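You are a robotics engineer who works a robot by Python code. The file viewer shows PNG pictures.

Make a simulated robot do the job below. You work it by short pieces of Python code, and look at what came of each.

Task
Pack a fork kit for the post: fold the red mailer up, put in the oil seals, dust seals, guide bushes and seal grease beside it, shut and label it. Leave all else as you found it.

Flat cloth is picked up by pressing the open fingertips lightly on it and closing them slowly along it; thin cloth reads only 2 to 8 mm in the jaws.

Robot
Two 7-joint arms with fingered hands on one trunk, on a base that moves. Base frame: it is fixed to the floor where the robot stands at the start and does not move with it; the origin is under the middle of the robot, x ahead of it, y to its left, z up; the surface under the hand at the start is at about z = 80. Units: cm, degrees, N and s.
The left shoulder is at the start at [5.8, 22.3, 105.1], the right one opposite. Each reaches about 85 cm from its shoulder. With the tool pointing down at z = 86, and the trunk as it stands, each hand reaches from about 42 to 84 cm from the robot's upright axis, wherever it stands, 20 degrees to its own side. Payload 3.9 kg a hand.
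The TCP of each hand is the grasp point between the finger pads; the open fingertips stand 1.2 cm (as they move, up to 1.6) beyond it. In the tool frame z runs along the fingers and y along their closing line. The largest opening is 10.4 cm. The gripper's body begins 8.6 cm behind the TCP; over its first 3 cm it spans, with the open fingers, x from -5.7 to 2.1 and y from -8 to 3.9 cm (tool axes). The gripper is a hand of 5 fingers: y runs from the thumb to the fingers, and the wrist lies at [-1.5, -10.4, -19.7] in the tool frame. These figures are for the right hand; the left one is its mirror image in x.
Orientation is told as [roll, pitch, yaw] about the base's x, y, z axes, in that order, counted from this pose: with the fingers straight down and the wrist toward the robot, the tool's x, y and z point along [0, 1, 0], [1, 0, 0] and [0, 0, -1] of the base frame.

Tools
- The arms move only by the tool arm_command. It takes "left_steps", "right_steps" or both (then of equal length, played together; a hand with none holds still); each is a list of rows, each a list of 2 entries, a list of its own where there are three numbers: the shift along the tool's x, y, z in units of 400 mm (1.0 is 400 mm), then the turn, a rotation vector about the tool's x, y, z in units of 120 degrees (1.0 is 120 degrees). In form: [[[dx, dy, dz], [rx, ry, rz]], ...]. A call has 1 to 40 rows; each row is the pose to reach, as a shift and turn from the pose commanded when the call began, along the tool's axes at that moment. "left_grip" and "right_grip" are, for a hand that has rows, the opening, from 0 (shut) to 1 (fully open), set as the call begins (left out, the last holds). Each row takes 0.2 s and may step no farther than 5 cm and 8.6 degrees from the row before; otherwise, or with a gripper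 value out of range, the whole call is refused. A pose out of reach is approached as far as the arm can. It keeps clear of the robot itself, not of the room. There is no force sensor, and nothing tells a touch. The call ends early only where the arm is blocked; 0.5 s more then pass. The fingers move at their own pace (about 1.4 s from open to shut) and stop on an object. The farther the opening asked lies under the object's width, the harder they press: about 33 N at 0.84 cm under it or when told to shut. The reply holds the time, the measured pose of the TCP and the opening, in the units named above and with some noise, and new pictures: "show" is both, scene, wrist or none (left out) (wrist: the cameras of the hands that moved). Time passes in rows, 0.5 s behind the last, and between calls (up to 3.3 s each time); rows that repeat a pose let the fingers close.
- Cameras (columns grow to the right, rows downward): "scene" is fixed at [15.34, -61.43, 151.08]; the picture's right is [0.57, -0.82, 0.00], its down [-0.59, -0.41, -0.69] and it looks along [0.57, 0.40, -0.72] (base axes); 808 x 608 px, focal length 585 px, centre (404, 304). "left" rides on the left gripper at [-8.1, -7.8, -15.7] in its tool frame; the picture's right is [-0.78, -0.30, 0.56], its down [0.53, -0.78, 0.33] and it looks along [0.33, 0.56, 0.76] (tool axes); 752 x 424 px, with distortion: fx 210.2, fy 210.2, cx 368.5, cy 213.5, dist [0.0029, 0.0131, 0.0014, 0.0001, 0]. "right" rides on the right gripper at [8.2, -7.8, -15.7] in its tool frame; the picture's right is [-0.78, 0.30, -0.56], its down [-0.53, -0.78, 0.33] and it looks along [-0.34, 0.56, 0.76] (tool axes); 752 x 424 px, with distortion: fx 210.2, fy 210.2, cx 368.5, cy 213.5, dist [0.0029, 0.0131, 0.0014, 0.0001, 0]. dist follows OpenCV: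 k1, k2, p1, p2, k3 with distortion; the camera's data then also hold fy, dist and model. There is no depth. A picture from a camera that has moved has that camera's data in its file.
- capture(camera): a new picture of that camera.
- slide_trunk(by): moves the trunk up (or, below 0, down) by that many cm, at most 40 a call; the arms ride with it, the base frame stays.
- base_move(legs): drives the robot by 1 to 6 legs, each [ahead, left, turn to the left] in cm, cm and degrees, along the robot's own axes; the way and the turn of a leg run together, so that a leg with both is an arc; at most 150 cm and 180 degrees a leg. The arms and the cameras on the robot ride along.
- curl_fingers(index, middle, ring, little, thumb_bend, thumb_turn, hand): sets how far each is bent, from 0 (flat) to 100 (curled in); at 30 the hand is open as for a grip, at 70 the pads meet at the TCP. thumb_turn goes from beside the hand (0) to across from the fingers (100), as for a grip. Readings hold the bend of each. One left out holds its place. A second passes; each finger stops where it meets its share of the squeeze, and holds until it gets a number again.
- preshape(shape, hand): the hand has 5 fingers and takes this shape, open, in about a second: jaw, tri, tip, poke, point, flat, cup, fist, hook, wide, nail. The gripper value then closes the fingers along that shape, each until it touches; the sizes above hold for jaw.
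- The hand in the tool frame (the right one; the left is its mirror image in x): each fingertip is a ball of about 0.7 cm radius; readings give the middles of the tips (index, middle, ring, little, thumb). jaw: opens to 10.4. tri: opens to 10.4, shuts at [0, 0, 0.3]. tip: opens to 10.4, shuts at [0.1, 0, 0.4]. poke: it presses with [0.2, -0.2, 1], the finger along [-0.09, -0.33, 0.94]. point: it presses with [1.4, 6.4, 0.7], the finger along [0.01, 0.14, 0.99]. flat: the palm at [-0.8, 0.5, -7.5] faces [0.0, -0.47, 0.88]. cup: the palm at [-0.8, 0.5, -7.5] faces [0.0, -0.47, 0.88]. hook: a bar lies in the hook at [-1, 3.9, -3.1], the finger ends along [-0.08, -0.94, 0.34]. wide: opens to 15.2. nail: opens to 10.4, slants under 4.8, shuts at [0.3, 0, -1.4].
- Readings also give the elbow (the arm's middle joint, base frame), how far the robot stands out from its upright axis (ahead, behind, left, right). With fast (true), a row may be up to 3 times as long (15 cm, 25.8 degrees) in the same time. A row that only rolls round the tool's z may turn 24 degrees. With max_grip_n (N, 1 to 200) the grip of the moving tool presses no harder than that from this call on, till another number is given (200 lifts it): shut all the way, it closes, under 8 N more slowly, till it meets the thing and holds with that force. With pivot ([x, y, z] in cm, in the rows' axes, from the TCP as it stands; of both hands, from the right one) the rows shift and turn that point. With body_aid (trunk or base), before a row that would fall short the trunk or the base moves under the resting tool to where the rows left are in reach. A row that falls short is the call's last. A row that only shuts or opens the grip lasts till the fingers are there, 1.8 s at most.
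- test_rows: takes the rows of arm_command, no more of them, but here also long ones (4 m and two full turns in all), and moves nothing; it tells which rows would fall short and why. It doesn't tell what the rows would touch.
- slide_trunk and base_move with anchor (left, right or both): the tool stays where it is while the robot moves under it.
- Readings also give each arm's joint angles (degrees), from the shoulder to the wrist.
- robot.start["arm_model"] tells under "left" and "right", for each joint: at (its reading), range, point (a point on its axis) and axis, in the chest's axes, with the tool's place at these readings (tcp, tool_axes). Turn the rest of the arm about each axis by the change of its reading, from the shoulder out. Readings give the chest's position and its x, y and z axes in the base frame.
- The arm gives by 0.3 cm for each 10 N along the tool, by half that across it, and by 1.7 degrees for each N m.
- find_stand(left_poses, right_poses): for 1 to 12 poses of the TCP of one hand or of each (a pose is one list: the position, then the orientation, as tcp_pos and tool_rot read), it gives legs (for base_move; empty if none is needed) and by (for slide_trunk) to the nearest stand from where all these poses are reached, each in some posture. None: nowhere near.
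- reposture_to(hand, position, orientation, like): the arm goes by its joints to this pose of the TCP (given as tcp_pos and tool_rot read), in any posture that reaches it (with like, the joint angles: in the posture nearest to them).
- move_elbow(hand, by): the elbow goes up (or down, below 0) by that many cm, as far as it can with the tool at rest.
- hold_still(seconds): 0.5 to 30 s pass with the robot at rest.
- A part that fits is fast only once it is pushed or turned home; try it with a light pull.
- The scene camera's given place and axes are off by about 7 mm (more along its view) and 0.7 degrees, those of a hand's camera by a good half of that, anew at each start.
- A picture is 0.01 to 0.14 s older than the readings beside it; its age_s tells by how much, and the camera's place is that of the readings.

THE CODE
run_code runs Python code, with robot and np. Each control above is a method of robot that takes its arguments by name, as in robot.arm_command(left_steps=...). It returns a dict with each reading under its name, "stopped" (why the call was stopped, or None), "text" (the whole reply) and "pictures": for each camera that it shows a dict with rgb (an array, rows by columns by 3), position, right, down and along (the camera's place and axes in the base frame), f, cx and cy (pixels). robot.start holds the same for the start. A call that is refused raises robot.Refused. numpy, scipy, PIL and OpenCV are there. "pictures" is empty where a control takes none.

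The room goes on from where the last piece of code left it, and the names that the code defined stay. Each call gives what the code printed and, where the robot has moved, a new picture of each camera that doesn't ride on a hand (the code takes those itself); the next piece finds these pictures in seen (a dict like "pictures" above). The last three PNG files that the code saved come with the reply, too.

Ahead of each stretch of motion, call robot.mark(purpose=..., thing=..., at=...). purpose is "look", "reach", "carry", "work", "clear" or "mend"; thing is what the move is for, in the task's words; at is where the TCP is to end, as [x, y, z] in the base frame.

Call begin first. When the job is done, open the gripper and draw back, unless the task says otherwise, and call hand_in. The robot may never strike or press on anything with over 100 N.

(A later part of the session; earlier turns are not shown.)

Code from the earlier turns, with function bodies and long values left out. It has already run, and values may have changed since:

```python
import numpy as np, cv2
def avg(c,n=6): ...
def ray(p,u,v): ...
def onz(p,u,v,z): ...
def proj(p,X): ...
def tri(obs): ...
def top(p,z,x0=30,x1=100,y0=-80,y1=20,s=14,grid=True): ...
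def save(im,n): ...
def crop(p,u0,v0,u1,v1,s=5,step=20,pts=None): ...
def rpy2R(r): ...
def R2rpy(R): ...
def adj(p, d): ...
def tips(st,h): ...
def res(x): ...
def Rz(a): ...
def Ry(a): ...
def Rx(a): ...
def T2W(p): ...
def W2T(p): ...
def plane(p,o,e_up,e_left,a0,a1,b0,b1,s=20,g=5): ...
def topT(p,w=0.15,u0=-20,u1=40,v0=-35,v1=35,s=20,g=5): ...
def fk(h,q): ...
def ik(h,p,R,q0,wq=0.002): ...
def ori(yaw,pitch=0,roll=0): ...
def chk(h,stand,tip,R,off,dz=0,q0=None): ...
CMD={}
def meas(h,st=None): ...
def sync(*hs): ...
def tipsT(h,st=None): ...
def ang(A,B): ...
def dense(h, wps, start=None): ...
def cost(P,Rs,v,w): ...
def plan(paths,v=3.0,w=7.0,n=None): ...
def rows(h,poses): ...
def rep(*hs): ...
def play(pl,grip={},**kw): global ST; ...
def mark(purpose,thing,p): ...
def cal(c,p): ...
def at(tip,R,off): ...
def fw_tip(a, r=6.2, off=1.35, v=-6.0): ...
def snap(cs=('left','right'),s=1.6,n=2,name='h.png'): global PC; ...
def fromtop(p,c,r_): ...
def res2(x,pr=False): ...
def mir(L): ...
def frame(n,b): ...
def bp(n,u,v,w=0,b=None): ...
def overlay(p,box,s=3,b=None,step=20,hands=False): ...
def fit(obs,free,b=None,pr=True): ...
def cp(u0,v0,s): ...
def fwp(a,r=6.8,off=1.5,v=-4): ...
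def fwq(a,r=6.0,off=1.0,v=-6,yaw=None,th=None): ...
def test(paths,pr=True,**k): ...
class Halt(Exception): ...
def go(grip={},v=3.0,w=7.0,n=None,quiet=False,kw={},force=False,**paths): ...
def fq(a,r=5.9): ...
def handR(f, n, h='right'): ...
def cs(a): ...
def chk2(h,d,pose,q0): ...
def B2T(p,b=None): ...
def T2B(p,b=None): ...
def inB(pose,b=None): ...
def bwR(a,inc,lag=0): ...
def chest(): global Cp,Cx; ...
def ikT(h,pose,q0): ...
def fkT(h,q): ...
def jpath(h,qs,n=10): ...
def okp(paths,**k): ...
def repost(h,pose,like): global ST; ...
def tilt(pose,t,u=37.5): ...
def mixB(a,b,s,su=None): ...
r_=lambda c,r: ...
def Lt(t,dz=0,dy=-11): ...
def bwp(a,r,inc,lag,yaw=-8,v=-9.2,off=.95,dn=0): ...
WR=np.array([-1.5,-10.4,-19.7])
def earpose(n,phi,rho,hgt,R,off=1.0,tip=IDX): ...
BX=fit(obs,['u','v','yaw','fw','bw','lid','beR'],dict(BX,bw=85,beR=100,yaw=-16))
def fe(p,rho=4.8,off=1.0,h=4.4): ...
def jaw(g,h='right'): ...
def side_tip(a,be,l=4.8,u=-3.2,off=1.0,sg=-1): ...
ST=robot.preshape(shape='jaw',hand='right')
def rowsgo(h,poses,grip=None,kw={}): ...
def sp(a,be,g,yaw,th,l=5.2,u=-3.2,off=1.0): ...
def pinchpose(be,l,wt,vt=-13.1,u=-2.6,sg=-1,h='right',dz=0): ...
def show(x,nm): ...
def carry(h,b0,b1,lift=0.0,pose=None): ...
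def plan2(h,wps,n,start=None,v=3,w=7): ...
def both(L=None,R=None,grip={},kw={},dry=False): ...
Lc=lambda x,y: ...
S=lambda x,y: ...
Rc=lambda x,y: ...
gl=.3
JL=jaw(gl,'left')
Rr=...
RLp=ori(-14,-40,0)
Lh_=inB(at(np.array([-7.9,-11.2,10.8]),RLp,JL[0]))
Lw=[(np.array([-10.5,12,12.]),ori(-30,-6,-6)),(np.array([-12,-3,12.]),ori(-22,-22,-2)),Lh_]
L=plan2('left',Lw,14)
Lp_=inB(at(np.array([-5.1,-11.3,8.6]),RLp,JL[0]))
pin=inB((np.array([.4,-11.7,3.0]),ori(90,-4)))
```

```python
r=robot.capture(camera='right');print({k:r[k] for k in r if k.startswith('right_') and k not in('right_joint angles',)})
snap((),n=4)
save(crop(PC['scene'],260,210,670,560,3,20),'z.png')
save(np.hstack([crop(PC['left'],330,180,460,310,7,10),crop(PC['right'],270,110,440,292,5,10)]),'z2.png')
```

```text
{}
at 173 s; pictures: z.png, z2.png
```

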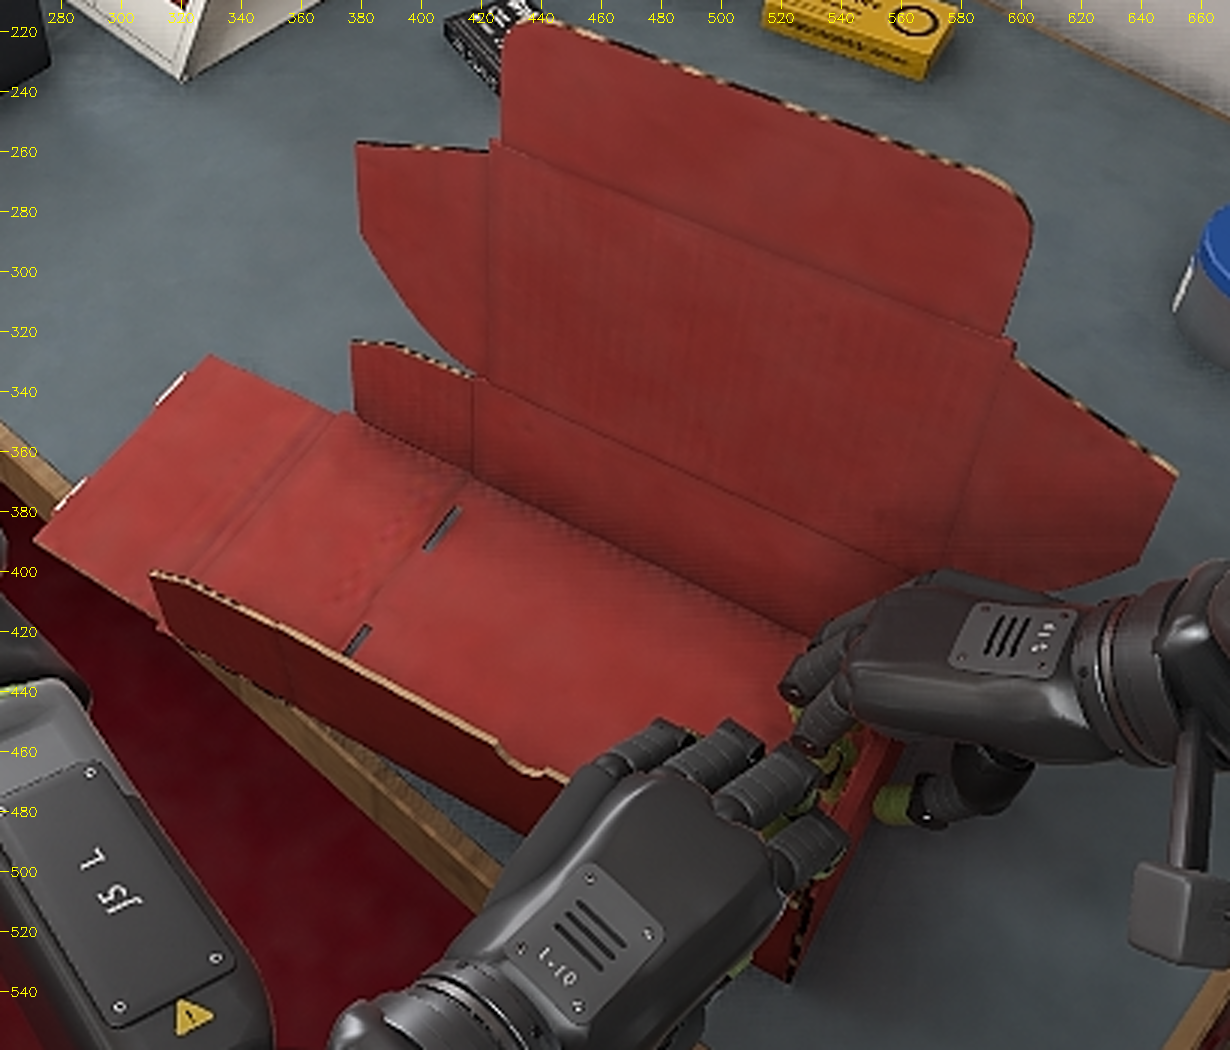

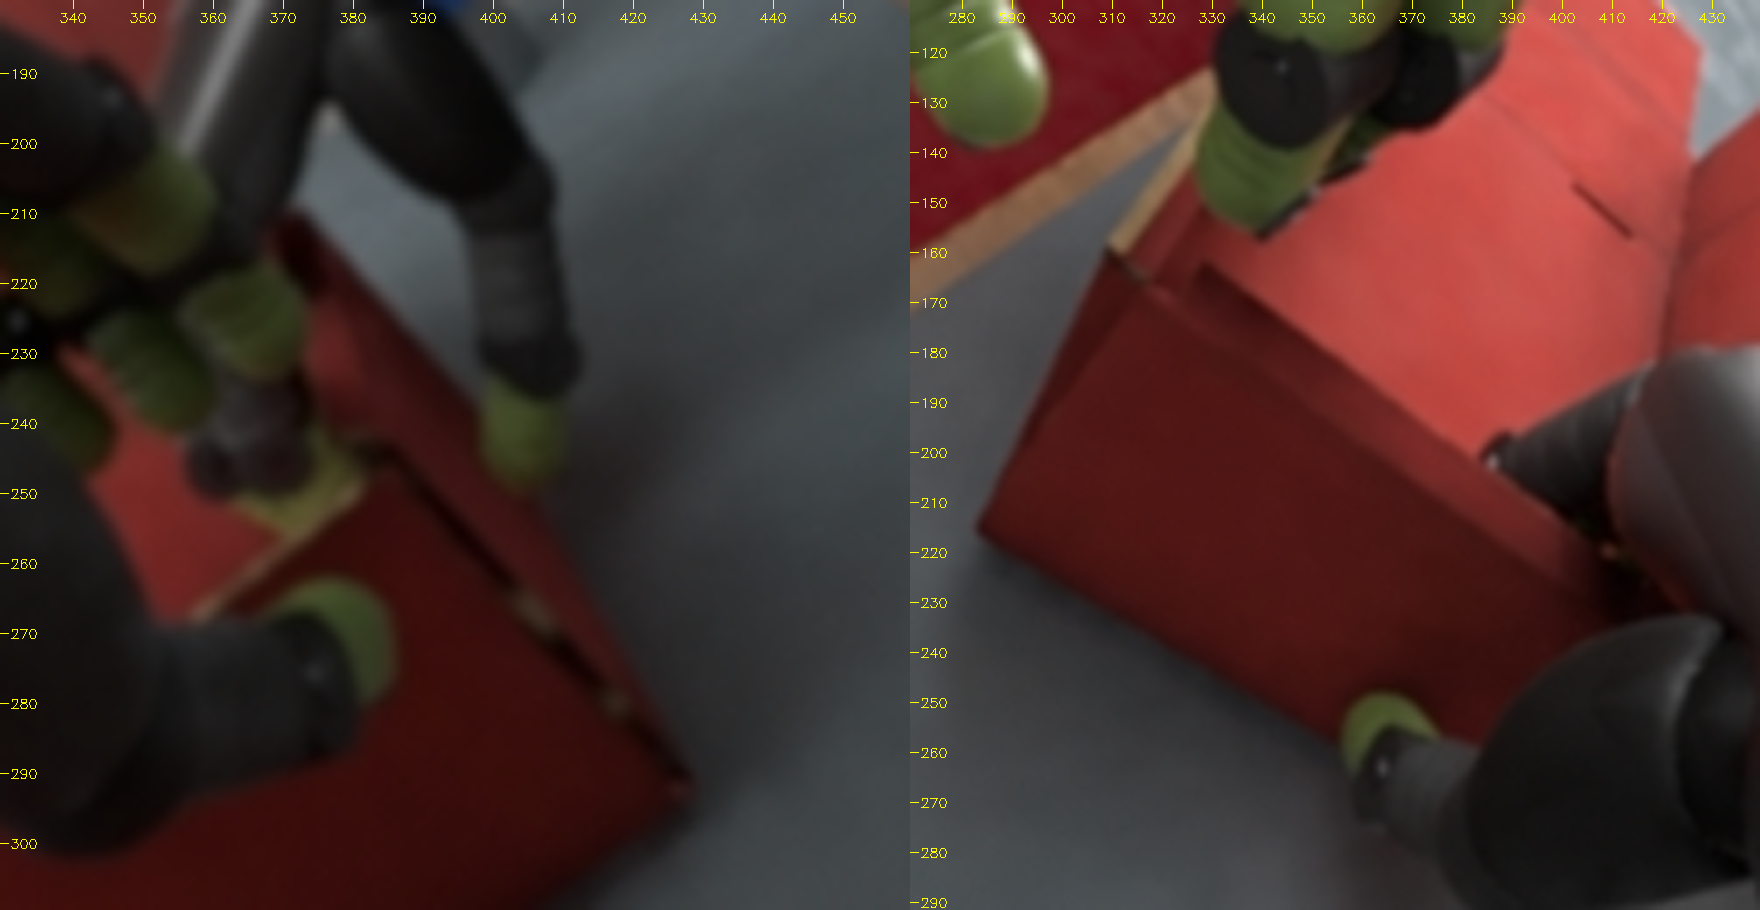

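```python
S=lambda x,y:(260+x/3-.5,210+y/3-.5)
Lc=lambda x,y:(330+x/7-.5,180+y/7-.5)
Rc=lambda x,y:(270+(x-910)/5-.5,110+y/5-.5)
ob2=[('scene','iL',-7.15,28,S(34,540)),('scene','iL',7.1,28,S(211,354)),('scene','base',4.1,11.45,S(442,528)),('scene','base',7.65,11.95,S(474,476)),('scene','oR',-7.85,-11.95,S(792,984)),
('scene','fw',-15.42,11.78,S(279,627)),('scene','feL',-13.65,19,S(149,573)),('scene','beL',13.65,19,S(352,342)),('scene','bw',15.45,11.78,S(474,377)),('scene','wiL',27.25,17.75,S(356,143)),('scene','wiR',27.25,-17.75,S(1178,474)),('scene','lid',30.35,-10.95,S(1016,341))]
b=fit(ob2,['u','v','yaw','fw','bw','lid'],BX)
def triT(*o):
    X,r=tri([(PC[c],*uv) for c,uv in o]);X=W2T(X);print('T',X.round(2),'B',T2B(X,b).round(2),r);return X
c0=triT(('left',Lc(690,795)),('right',Rc(978,530)))
c0s=triT(('left',Lc(690,795)),('right',Rc(978,530)),('scene',S(792,984)))
c1=triT(('left',Lc(398,452)),('right',Rc(1143,290)))
c2=triT(('left',Lc(368,478)),('right',Rc(1115,245)))
for h in ('left','right'):
    print(h,[proj(PC['right' if h=='left' else 'left'],T2W(p)).round(0) for p in tipsT(h)])
```

```text
{'u': -0.9, 'v': -6.0, 'yaw': 12.5, 'fw': 82.0, 'bw': 92.3, 'lid': -3.3} res [-0.5  1.1 -1.7  0.4  0.3 -1.1 -1.2 -1.6 -0.8 -2.4  0.1  0.2  0.1 -0.1 -1.9 -0.3 -0.4 -0.5  1.7 -0.6  2.3  1.1  2.4  2.1]
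T [ -6.1  -19.08   0.4 ] B [ -7.9  -11.64   0.4 ] [array([-0.5,  0. ]), array([-0.5,  0.4])]
T [ -6.2  -19.32   0.53] B [ -8.05 -11.85   0.53] [array([ 0.8, -1. ]), array([-2.9,  0.8]), array([-1.8, -2.5])]
T [ -6.25 -19.05   8.09] B [ -8.04 -11.58   8.09] [array([-1.2, -0.1]), array([-1.4,  1.4])]
T [ -6.89 -18.76   8.2 ] B [ -8.6  -11.16   8.2 ] [array([-0.1, -0. ]), array([-0.1,  0.1])]
left [array([334., 137.]), array([350., 128.]), array([362., 112.]), array([374.,  87.]), array([280., 121.])]
right [array([384., 264.]), array([381., 259.]), array([382., 250.]), array([382., 237.]), array([417., 239.])]
at 173 s; pictures: none, as the robot has not moved
```

```python
ti=triT(('left',(364.3,224.5)),('right',(337,145.5)))
tt=triT(('left',(376,272)),('right',(285.5,127)))
c3=triT(('left',Lc(362,440)),('right',Rc(1203,262)))
p,R=CMD['left'];print('cmd idx',T2B(p+R@JL[0],b).round(2),'thumb',T2B(p+R@JL[2],b).round(2),ST['left_fingertips'])
print('right tcp',T2B(CMD['right'][0],b))
# strip inner edge in the right picture, cut with height 8.4
for xy in [(1203,262),(1350,365),(1500,470)]: print(T2B(W2T(onz(PC['right'],*Rc(*xy),79.98+8.5)),b).round(2))
for xy in [(978,530),(1150,640),(1330,740)]: print(T2B(W2T(onz(PC['right'],*Rc(*xy),79.98+.05)),b).round(2))
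for xy in [(690,810),(525,495)]: print(T2B(W2T(onz(PC['left'],*Lc(*xy),79.98+.05)),b).round(2))
```

```text
T [ -6.05 -18.76  10.82] B [ -7.78 -11.34  10.82] [array([2. , 0.4]), array([ 2.5, -2.8])]
T [ -9.54 -17.83   7.73] B [-10.99  -9.68   7.73] [array([-0.2, -0. ]), array([-0.2,  0.2])]
T [ -5.95 -18.55   8.53] B [ -7.64 -11.16   8.53] [array([-2.5, -0.4]), array([-2.8,  2.8])]
cmd idx [ -8.29 -11.53  10.8 ] thumb [-11.59 -10.02   7.97] [[-0.63, 2.31, 0.37], [1.09, 2.31, 0.43], [2.79, 2.31, -0.03], [4.19, 2.48, -1.22], [0.0, -2.26, 0.37]]
right tcp [ -0.   -12.17   3.  ]
[ -7.58 -10.77   8.5 ]
[ -5.15 -10.72   8.5 ]
[ -2.35 -10.67   8.5 ]
[ -7.87 -11.4    0.05]
[ -4.06 -11.64   0.05]
[  0.33 -11.61   0.05]
[ -7.77 -11.52   0.05]
[  4.32 -11.85   0.05]
at 173 s; pictures: none, as the robot has not moved
```

```python
BX.update(u=-0.9,v=-6.0,yaw=12.5)
RL_=Rz(-BX['yaw'])@CMD['left'][1]
Pa=inB(at(np.array([-7.3,-11.3,10.0]),RL_,JL[0]));Pb=inB(at(np.array([-5.75,-11.2,9.8]),RL_,JL[0]))
mark('mend','red mailer: stand the front wall upright',Pb[0])
go(left=[Pa,Pb],n=4);rep('right')
print(np.array([T2B(p) for p in tipsT('right')]).round(2))
print(np.array([T2B(p) for p in tipsT('left')]).round(2))
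snap((),n=4)
save(np.hstack([crop(PC['left'],330,180,470,320,6,10),crop(PC['right'],270,110,440,278,5,10)]),'z2.png')
```

```text
left tcp [ -6.02 -17.44   8.66] rpy [  0.3 -40.   -3.1] err [-0.02  0.06 -0.01] 0.5 open 3.4 q [ 47 -10 -89  92 -33 -96  82] elbow [-24.  15.  13.]
right tcp [  1.6  -17.87   3.11] rpy [ -0.   -4.1 101.5] err [-0.12  0.02  0.11] 0.1 open 1.89 q [  94   37 -121   69  -30   58   83] elbow [-19. -40.  36.]
[[ -0.78 -10.52   3.03]
 [  0.92 -10.23   2.88]
 [  2.59  -9.97   3.4 ]
 [  4.15  -9.62   4.51]
 [ -0.06 -12.53   3.07]]
[[ -5.71 -11.2    9.86]
 [ -5.22  -9.56   9.82]
 [ -5.05  -7.84  10.18]
 [ -5.29  -6.33  11.21]
 [ -9.17  -9.72   6.76]]
at 174 s; pictures: scene, z2.png
```

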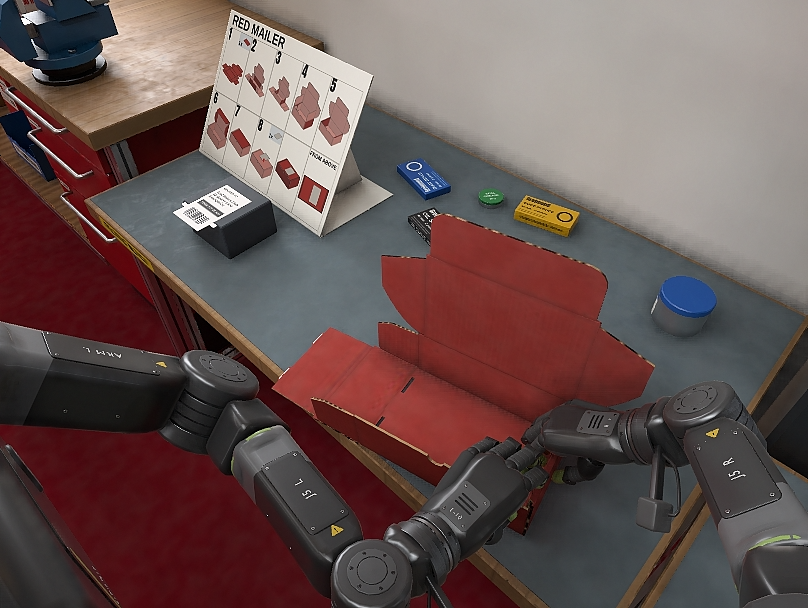

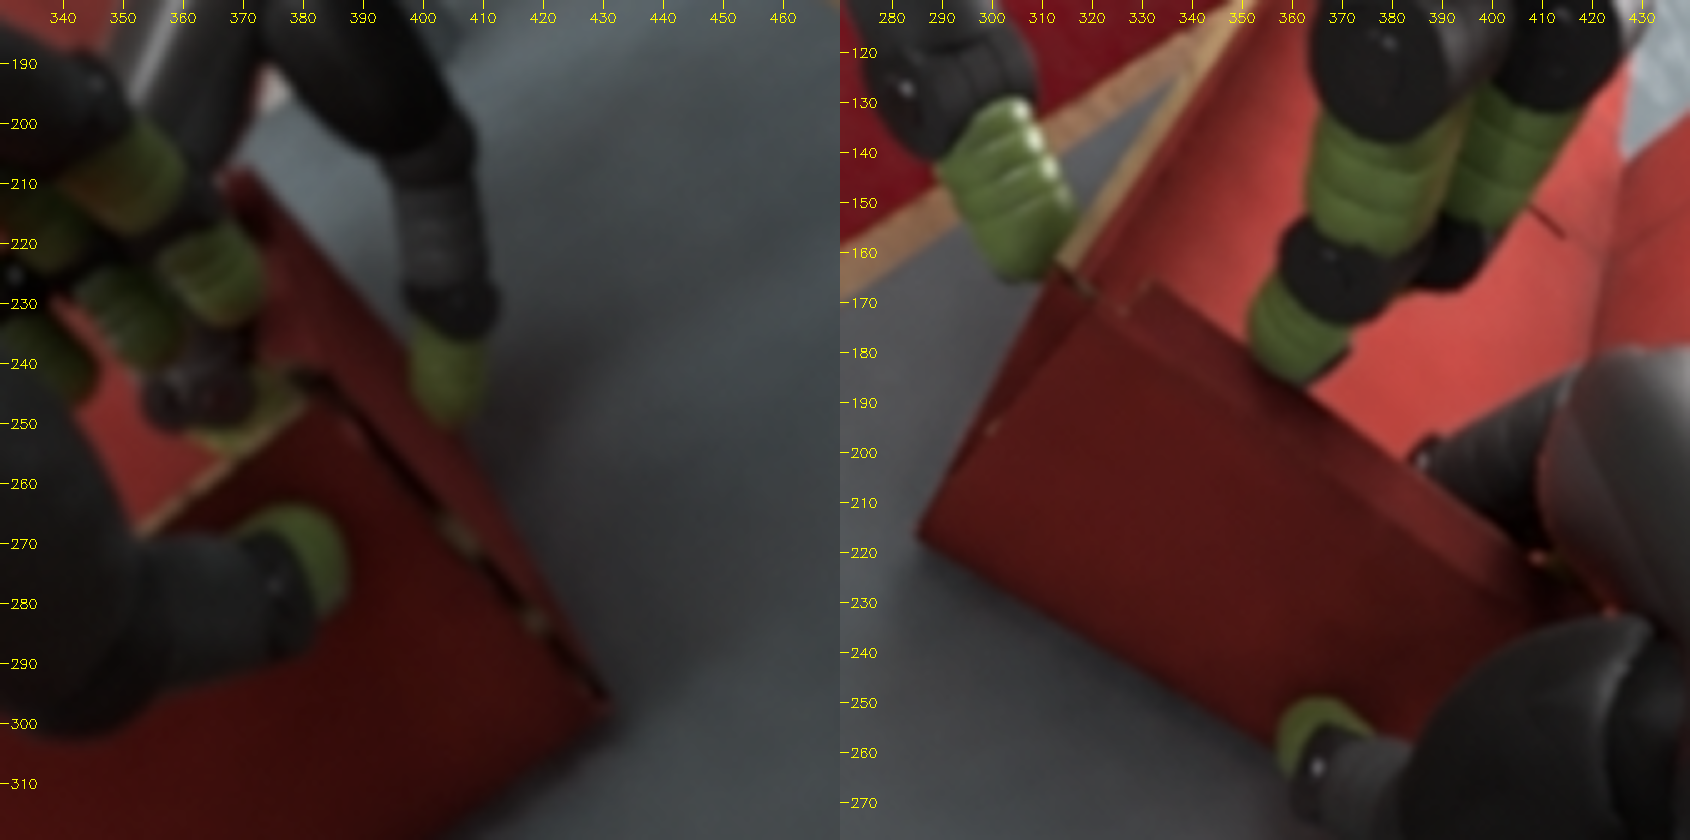

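```python
Pb=inB(at(np.array([-4.85,-11.2,9.7]),RL_,JL[0]))
mark('mend','red mailer: stand the front wall upright',Pb[0])
go(left=[Pb],n=2);rep('right')
print(np.array([T2B(p) for p in tipsT('right')]).round(2))
print(np.array([T2B(p) for p in tipsT('left')]).round(2))
snap((),n=4)
save(np.hstack([crop(PC['left'],330,180,470,320,6,10),crop(PC['right'],270,110,440,278,5,10)]),'z2.png')
```

```text
left tcp [ -5.33 -17.3    8.73] rpy [  0.2 -39.9  -3. ] err [-0.21  0.    0.16] 0.4 open 3.24 q [ 48 -10 -88  92 -32 -95  82] elbow [-24.  16.  13.]
right tcp [  1.87 -17.79   3.23] rpy [ -0.1  -4.1 101.4] err [0.15 0.09 0.23] 0.2 open 1.55 q [  94   37 -121   69  -30   58   83] elbow [-19. -40.  36.]
[[ -0.49 -10.5    3.15]
 [  1.32 -10.31   3.04]
 [  2.89 -10.03   3.46]
 [  4.48  -9.83   4.65]
 [  0.26 -12.54   3.11]]
[[ -5.   -11.21   9.93]
 [ -4.5   -9.57   9.88]
 [ -4.34  -7.85  10.24]
 [ -4.58  -6.33  11.27]
 [ -8.43  -9.53   6.93]]
at 175 s; pictures: scene, z2.png
```

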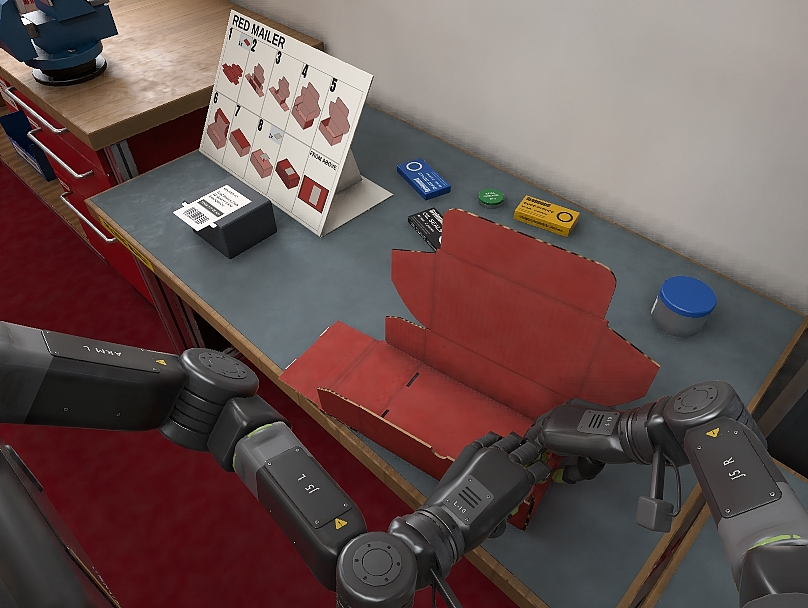

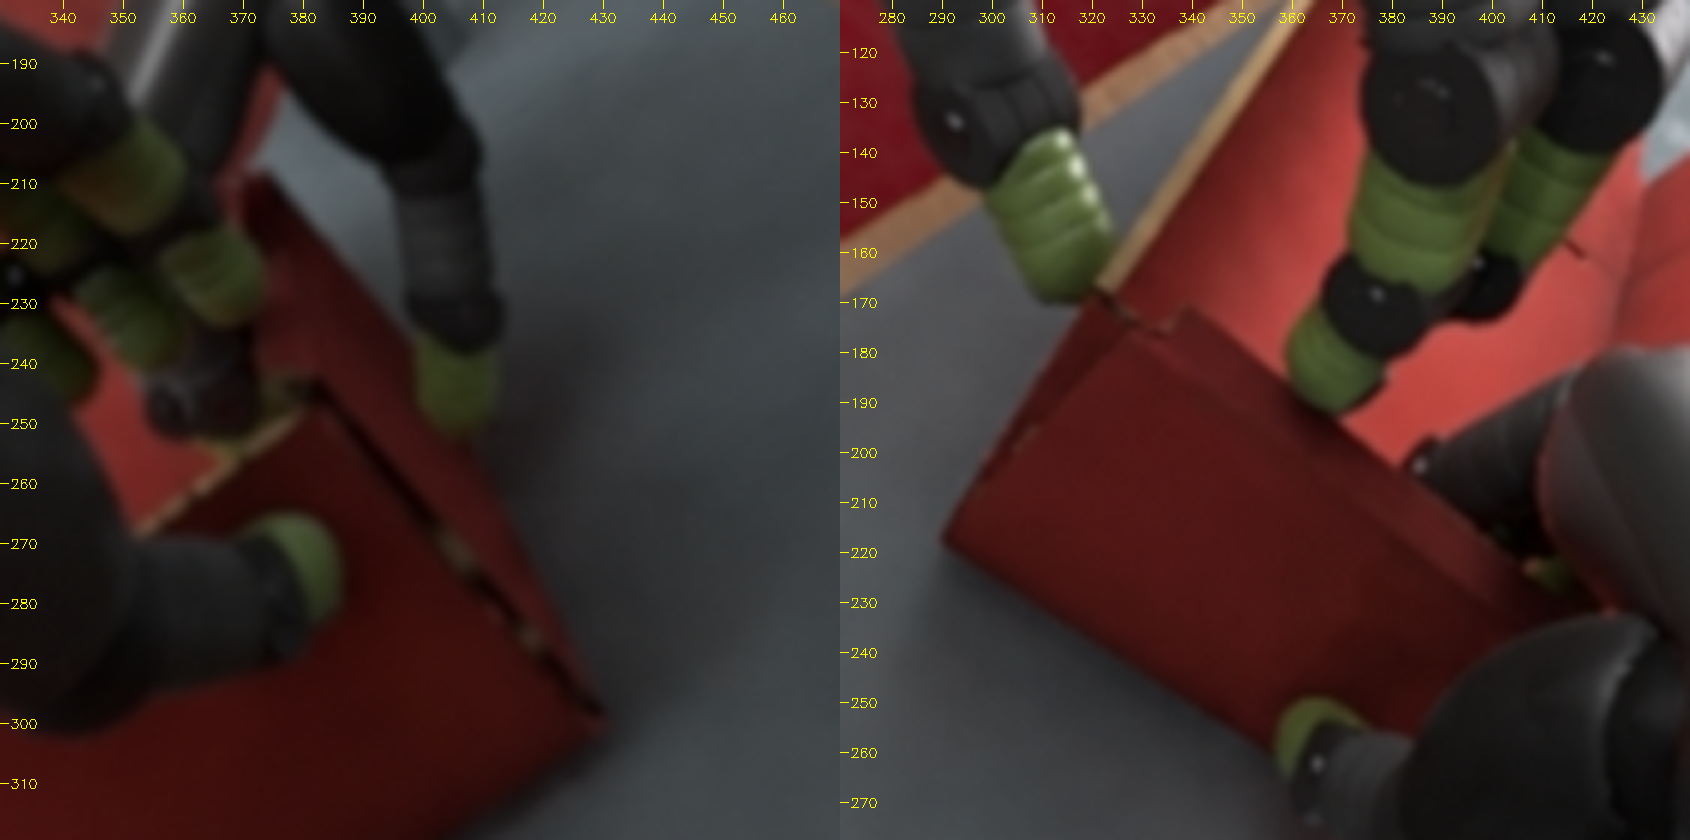

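```python
P=inB((np.array([.1,-11.9,.75]),ori(89,1.5)))
mark('mend','red mailer: hold its base while the front wall is set upright',P[0])
go(right=[P],grip={'right':.42},n=4,kw={'max_grip_n':200});rep('left')
print(np.array([T2B(p) for p in tipsT('right')]).round(2))
print(np.array([T2B(p) for p in tipsT('left')]).round(2))
snap((),n=4)
save(crop(PC['scene'],260,190,670,560,3,20),'z.png')
save(np.hstack([crop(PC['left'],330,180,470,320,6,10),crop(PC['right'],270,100,440,268,5,10)]),'z2.png')
```

```text
right tcp [  1.68 -17.72   1.58] rpy [ -0.2   0.9 101.5] err [-0.09 -0.13  0.83] 0.6 open 4.73 q [  95   35 -124   70  -33   55   86] elbow [-18. -39.  36.]
left tcp [ -5.21 -17.22   8.42] rpy [  0.5 -40.2  -3.1] err [-0.09  0.08 -0.15] 0.5 open 3.18 q [ 48  -9 -88  91 -32 -95  82] elbow [-24.  16.  13.]
[[ -0.56  -8.69   1.21]
 [  1.16  -9.01   1.28]
 [  2.68  -8.75   1.56]
 [  4.31  -8.56   2.73]
 [ -0.07 -15.13   1.29]]
[[ -4.87 -11.16   9.62]
 [ -4.38  -9.51   9.59]
 [ -4.22  -7.8    9.95]
 [ -4.47  -6.28  10.98]
 [ -8.15  -9.61   6.75]]
at 176 s; pictures: scene, z.png, z2.png
```

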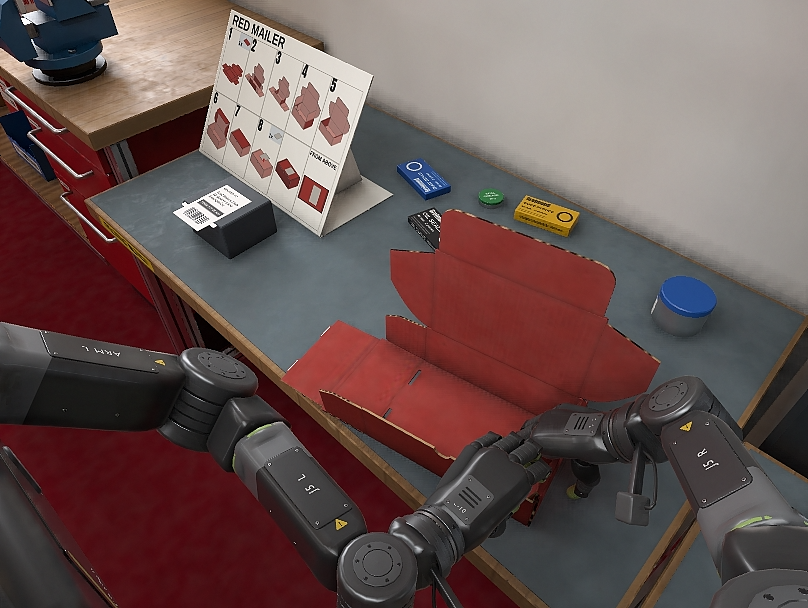

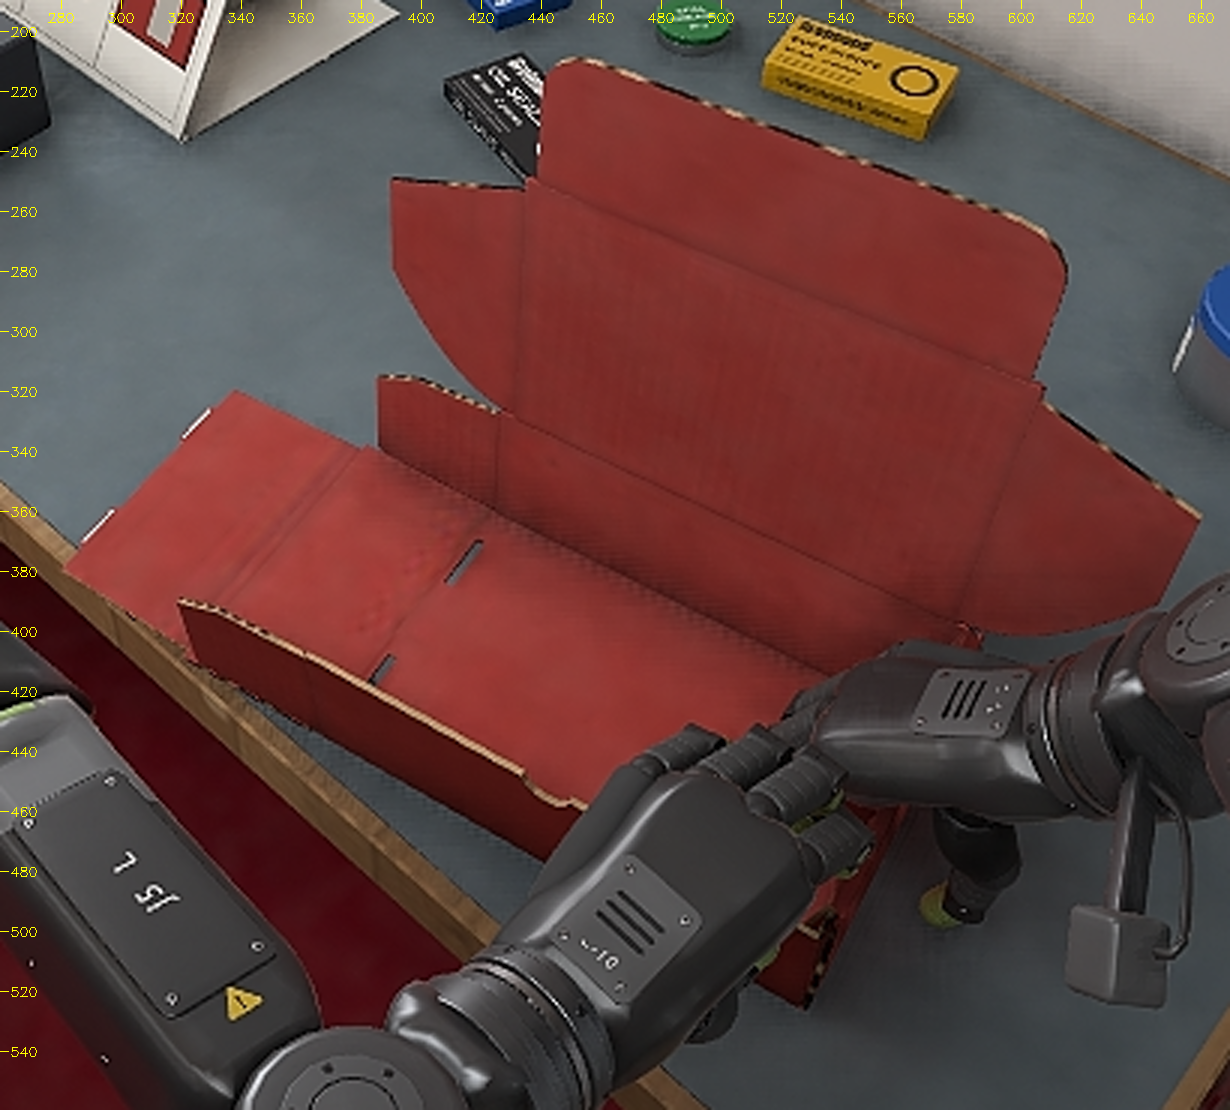

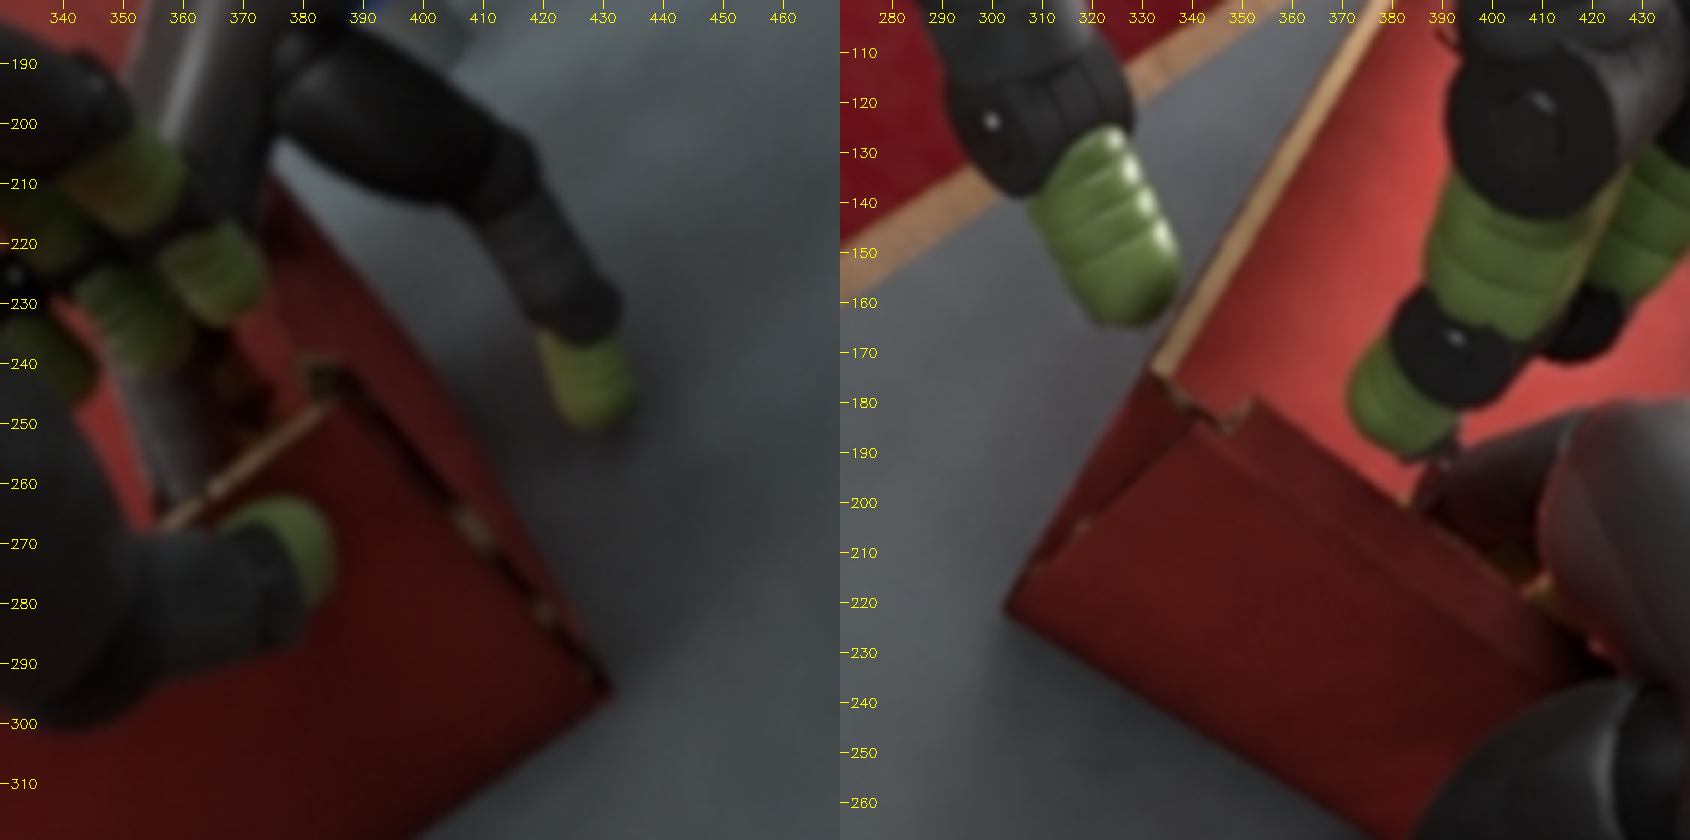

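```python
S=lambda x,y:(260+x/3-.5,190+y/3-.5)
Lc=lambda x,y:(330+x/6-.5,180+y/6-.5)
Rc=lambda x,y:(270+(x-840)/5-.5,100+y/5-.5)
ob2=[('scene','iL',-7.15,28,S(61,568)),('scene','iL',7.1,28,S(236,390)),('scene','base',4.1,11.45,S(464,562)),('scene','base',7.65,11.95,S(496,512)),('scene','oR',-7.85,-11.95,S(808,1008)),
('scene','fw',-15.42,11.78,S(306,653)),('scene','feL',-13.65,19,S(178,600)),('scene','beL',13.65,19,S(378,377)),('scene','bw',15.45,11.78,S(500,411)),('scene','wiL',27.25,17.75,S(391,178)),('scene','wiR',27.25,-17.75,S(1200,517)),('scene','lid',30.35,-10.95,S(1045,386))]
b=fit(ob2,['u','v','yaw','fw','bw','lid'],BX)
c0=triT(('left',Lc(612,690)),('right',Rc(1003,607)))
c1=triT(('left',Lc(352,372)),('right',Rc(1195,417)))
c2=triT(('left',Lc(337,398)),('right',Rc(1160,370)))
c3=triT(('left',Lc(305,357)),('right',Rc(1254,398)))
ti=triT(('left',(364.3,224.5)),('right',Rc(1400,400)))
tt=triT(('left',(376,272)),('right',Rc(1125,275)))
print(np.array([T2B(p,b) for p in tipsT('right')]).round(2))
print(np.array([T2B(p,b) for p in tipsT('left')]).round(2))
```

```text
{'u': 0.7, 'v': -5.8, 'yaw': 11.4, 'fw': 82.6, 'bw': 91.3, 'lid': -1.6} res [ 0.5  1.4 -0.3  0.4  1.  -0.5 -0.4 -1.1 -1.4 -0.1 -0.   0.2  0.1 -0.2 -0.9 -0.2  0.1 -0.1  0.3  0.   1.1  0.  -0.3  0.3]
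T [ -4.45 -19.05   0.42] B [ -7.69 -11.94   0.42] [array([-2. ,  0.2]), array([-1.7,  1.6])]
T [ -4.56 -19.13   7.91] B [ -7.82 -12.     7.91] [array([-2.9, -0.1]), array([-3.2,  3.2])]
T [ -5.23 -18.95   7.94] B [ -8.43 -11.69   7.94] [array([-2.4, -0.1]), array([-2.5,  2.6])]
T [ -4.23 -18.63   8.39] B [ -7.39 -11.57   8.39] [array([-2.3, -0.2]), array([-2.6,  2.7])]
T [ -3.12 -18.14   9.97] B [ -6.21 -11.31   9.97] [array([0.5, 0.1]), array([ 0.7, -0.7])]
T [ -6.45 -17.19   6.82] B [-9.28 -9.72  6.82] [array([-1.3, -0.1]), array([-1.2,  1.3])]
[[ -2.02  -8.55   1.21]
 [ -0.29  -8.83   1.28]
 [  1.22  -8.54   1.56]
 [  2.84  -8.32   2.73]
 [ -1.41 -14.97   1.29]]
[[ -6.28 -11.1    9.62]
 [ -5.82  -9.44   9.59]
 [ -5.7   -7.73   9.95]
 [ -5.98  -6.22  10.98]
 [ -9.6   -9.62   6.75]]
at 176 s; pictures: none, as the robot has not moved
```

```python
BX.update({k:float(b[k]) for k in ['u','v','yaw','fw','bw','lid']})
p,R=CMD['left'];Pb=(p+Rz(BX['yaw'])@np.array([1.2,-.1,.1]),R)
mark('mend','red mailer: stand the front wall upright',Pb[0])
go(left=[Pb],n=3);rep('right')
print(np.array([T2B(p) for p in tipsT('left')]).round(2))
snap((),n=4)
save(np.hstack([crop(PC['left'],330,180,470,320,6,10),crop(PC['right'],270,100,440,268,5,10)]),'z2.png')
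```

```text
left tcp [ -4.12 -17.1    8.59] rpy [  0.4 -40.2  -3. ] err [-0.2   0.06 -0.08] 0.4 open 3.17 q [ 48  -9 -87  90 -32 -93  82] elbow [-24.  16.  13.]
right tcp [  1.69 -17.46   1.5 ] rpy [ -0.4   0.7 101.4] err [-0.09  0.14  0.75] 0.9 open 4.93 q [  94   35 -124   70  -33   55   86] elbow [-18. -39.  36.]
[[ -5.19 -11.2    9.8 ]
 [ -4.74  -9.54   9.76]
 [ -4.61  -7.83  10.12]
 [ -4.89  -6.32  11.14]
 [ -8.64  -9.68   6.7 ]]
at 177 s; pictures: scene, z2.png
```

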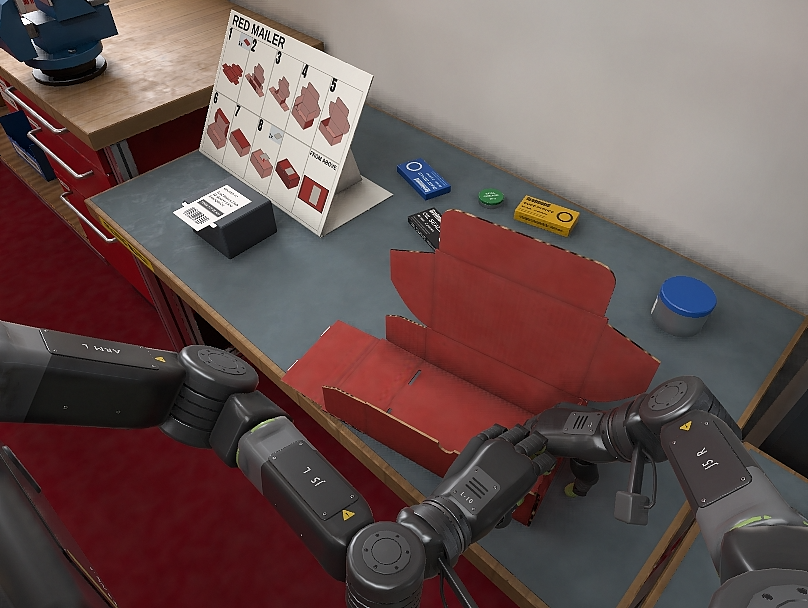

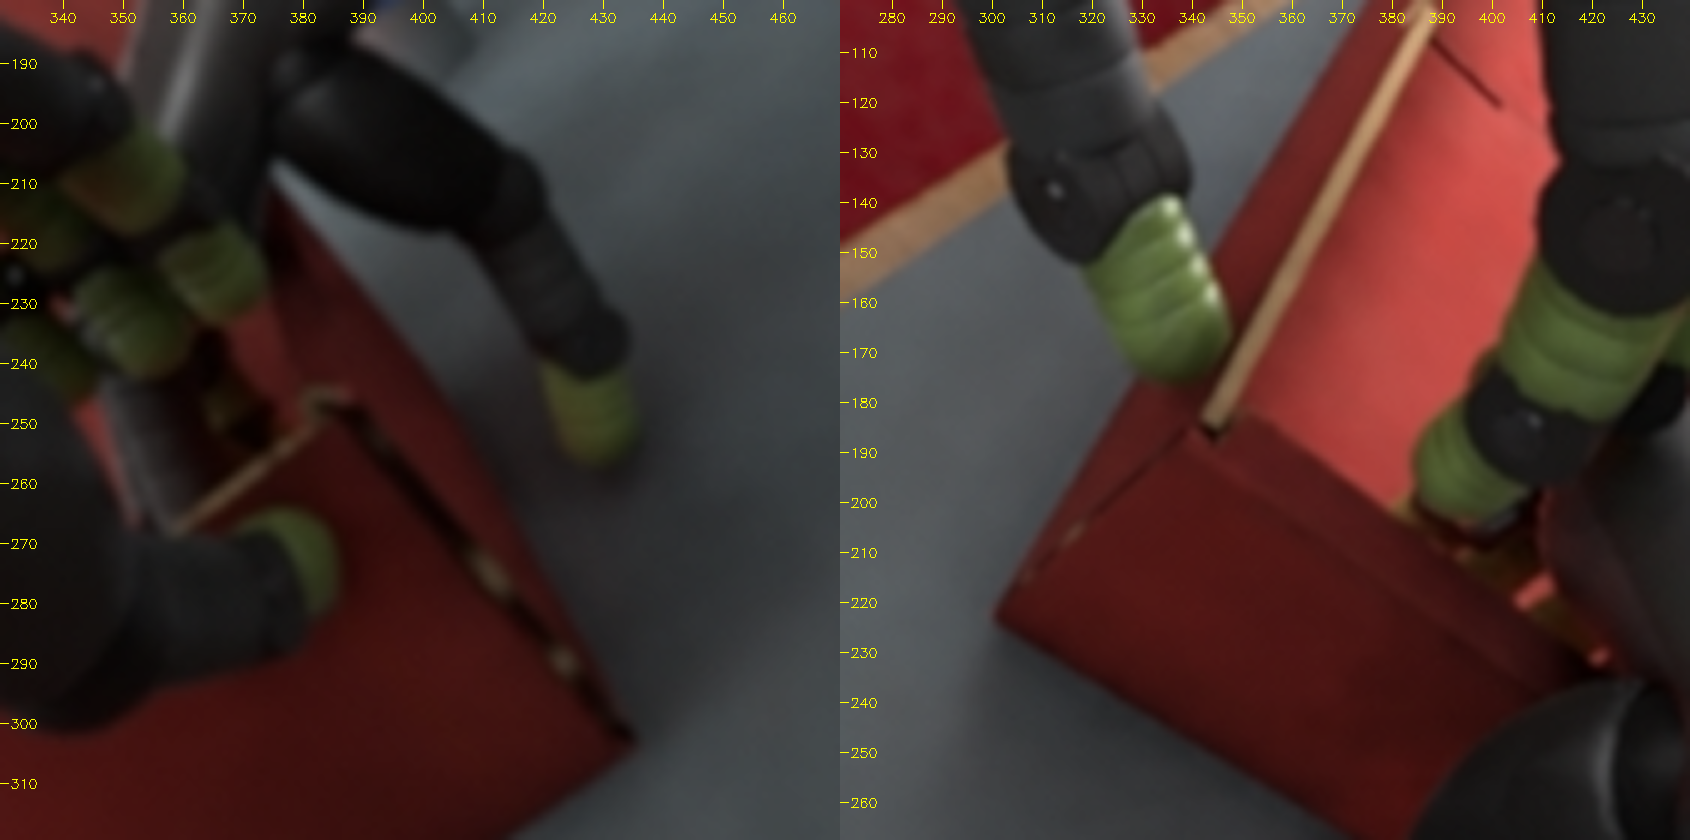

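```python
p,R=CMD['left'];Pd=(p+[0,0,-1.5],R)
mark('work','red mailer: press the right fold down',Pd[0])
go(left=[Pd],n=3)
print(np.array([T2B(p) for p in tipsT('left')]).round(2))
P1=inB((np.array([-1.1,-11.9,2.0]),ori(90,0)));P=inB((np.array([-.6,-11.9,2.3]),ori(90,0)))
mark('work','red mailer: press the right tabs into their slots',P[0])
Rr=[P1,P,P,P,P]
both(R=Rr,grip={'right':0},kw={'max_grip_n':33});rep('left')
print(np.array([T2B(p) for p in tipsT('right')]).round(2))
print(np.array([T2B(p) for p in tipsT('left')]).round(2))
snap((),n=4)
save(np.hstack([crop(PC['left'],330,180,470,320,6,10),crop(PC['right'],270,100,440,268,5,10)]),'z2.png')
```

```text
left tcp [ -4.26 -16.97   7.59] rpy [  0.  -40.6  -2.8] err [-0.34  0.19  0.42] 0.7 open 3.21 q [ 47  -9 -88  89 -33 -92  84] elbow [-25.  16.  13.]
[[ -5.14 -11.13   8.93]
 [ -4.99  -9.38   8.72]
 [ -4.97  -7.61   8.82]
 [ -5.27  -6.02   9.9 ]
 [ -8.59  -9.7    6.08]]
right tcp [  2.22 -17.54   2.58] rpy [  0.1   0.2 101.5] err [-0.27  0.08  0.28] 0.3 open 2.84 q [  95   35 -123   68  -33   57   86] elbow [-18. -39.  36.]
left tcp [ -3.91 -17.07   7.35] rpy [  0.1 -40.6  -2.7] err [0.01 0.09 0.18] 0.6 open 3.18 q [ 47  -9 -88  89 -33 -92  84] elbow [-25.  16.  13.]
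[[ -1.4   -9.05   2.21]
 [  0.22  -8.71   2.15]
 [  1.92  -8.91   2.56]
 [  3.38  -9.47   3.77]
 [ -0.83 -13.13   2.27]]
[[ -4.67 -11.25   8.77]
 [ -4.67  -9.54   8.48]
 [ -4.77  -7.72   8.55]
 [ -4.95  -6.18   9.66]
 [ -8.27  -9.87   5.84]]
at 180 s; pictures: scene, z2.png
```

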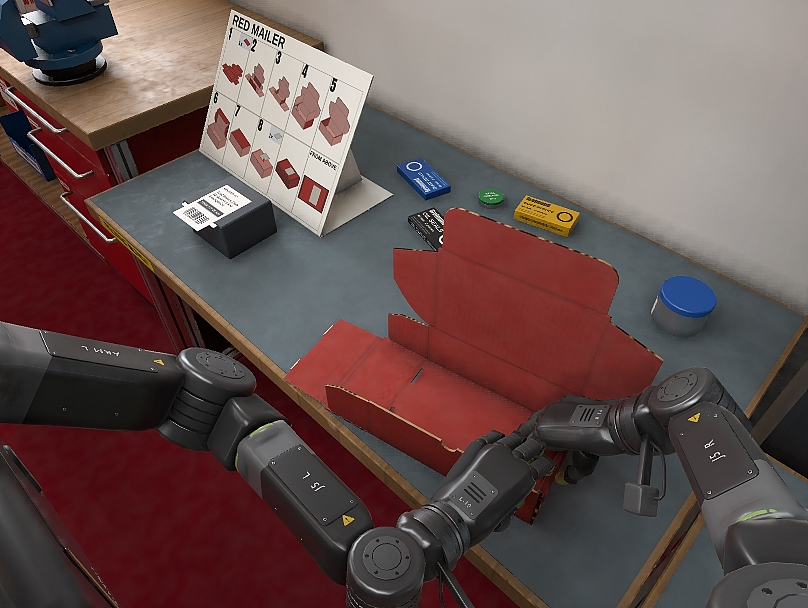

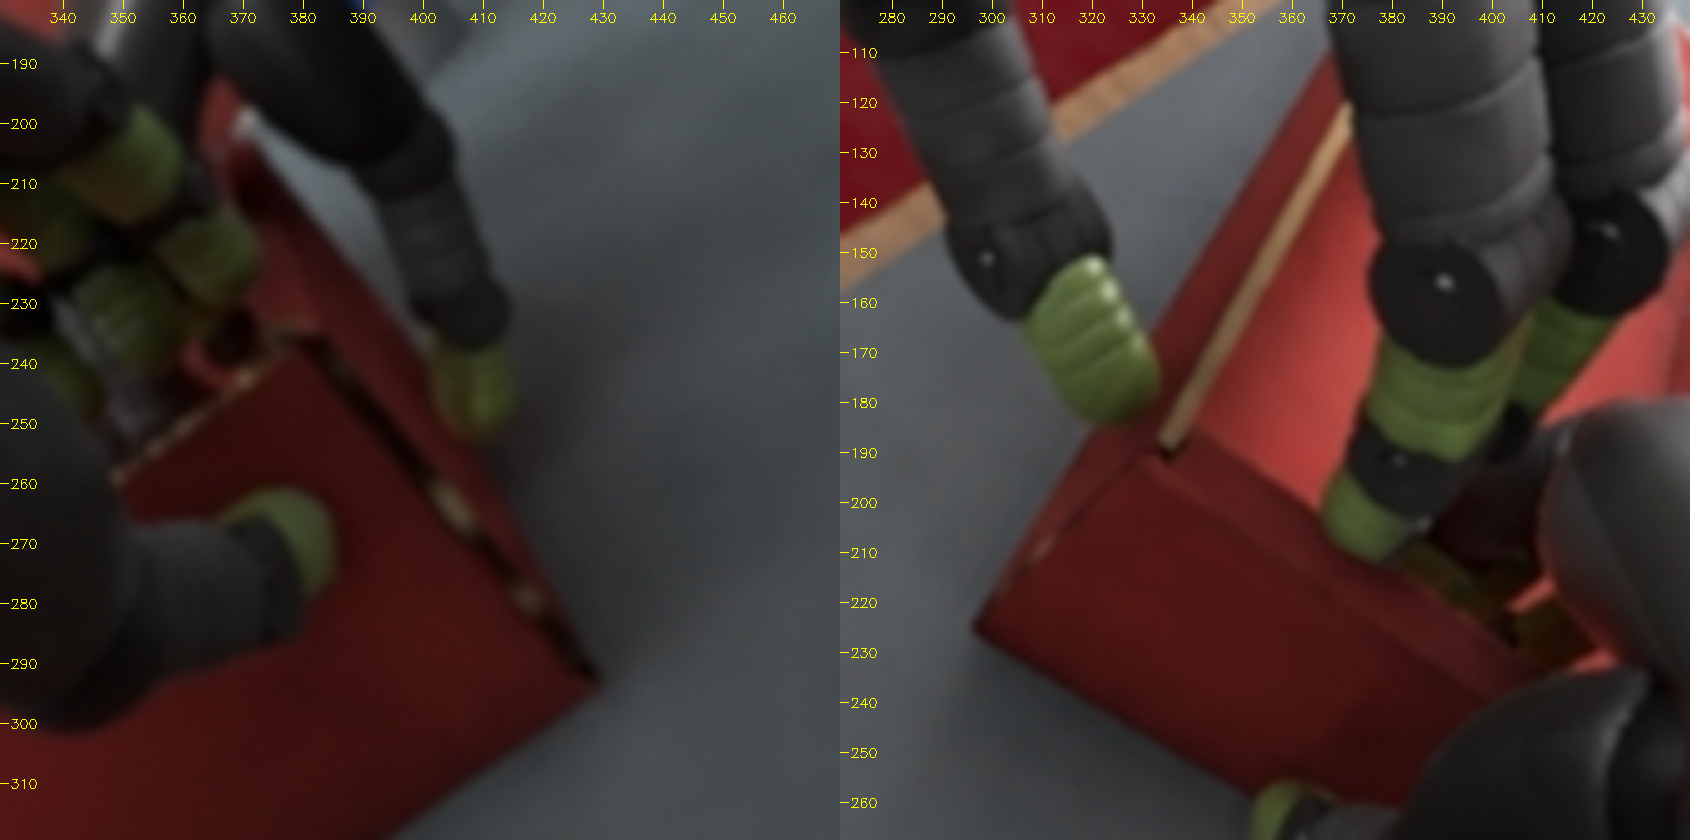

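```python
p,R=CMD['left'];Pd=(p+Rz(BX['yaw'])@np.array([0,-.15,-.7]),R)
mark('work','red mailer: press the right fold down',Pd[0])
go(left=[Pd],n=3);rep('right')
print(np.array([T2B(p) for p in tipsT('right')]).round(2))
print(np.array([T2B(p) for p in tipsT('left')]).round(2))
snap((),n=4)
save(np.hstack([crop(PC['left'],330,180,470,320,6,10),crop(PC['right'],270,120,440,288,5,10)]),'z2.png')
```

```text
left tcp [ -4.02 -17.28   6.98] rpy [ -0.4 -41.   -2.4] err [-0.13  0.03  0.51] 1.1 open 3.11 q [ 48  -9 -89  88 -33 -92  85] elbow [-24.  16.  13.]
right tcp [  2.22 -17.83   2.25] rpy [  0.1   0.3 101.5] err [-0.27 -0.22 -0.05] 0.3 open 1.71 q [  95   35 -123   68  -33   57   85] elbow [-18. -39.  36.]
[[ -1.56 -10.3    1.9 ]
 [  0.2  -10.02   2.03]
 [  1.76  -9.83   2.25]
 [  3.29  -9.77   3.55]
 [ -0.86 -12.1    2.31]]
[[ -4.62 -11.47   8.66]
 [ -4.82  -9.72   8.12]
 [ -4.93  -7.9    8.17]
 [ -5.11  -6.35   9.27]
 [ -8.12 -10.13   5.63]]
at 182 s; pictures: scene, z2.png
```

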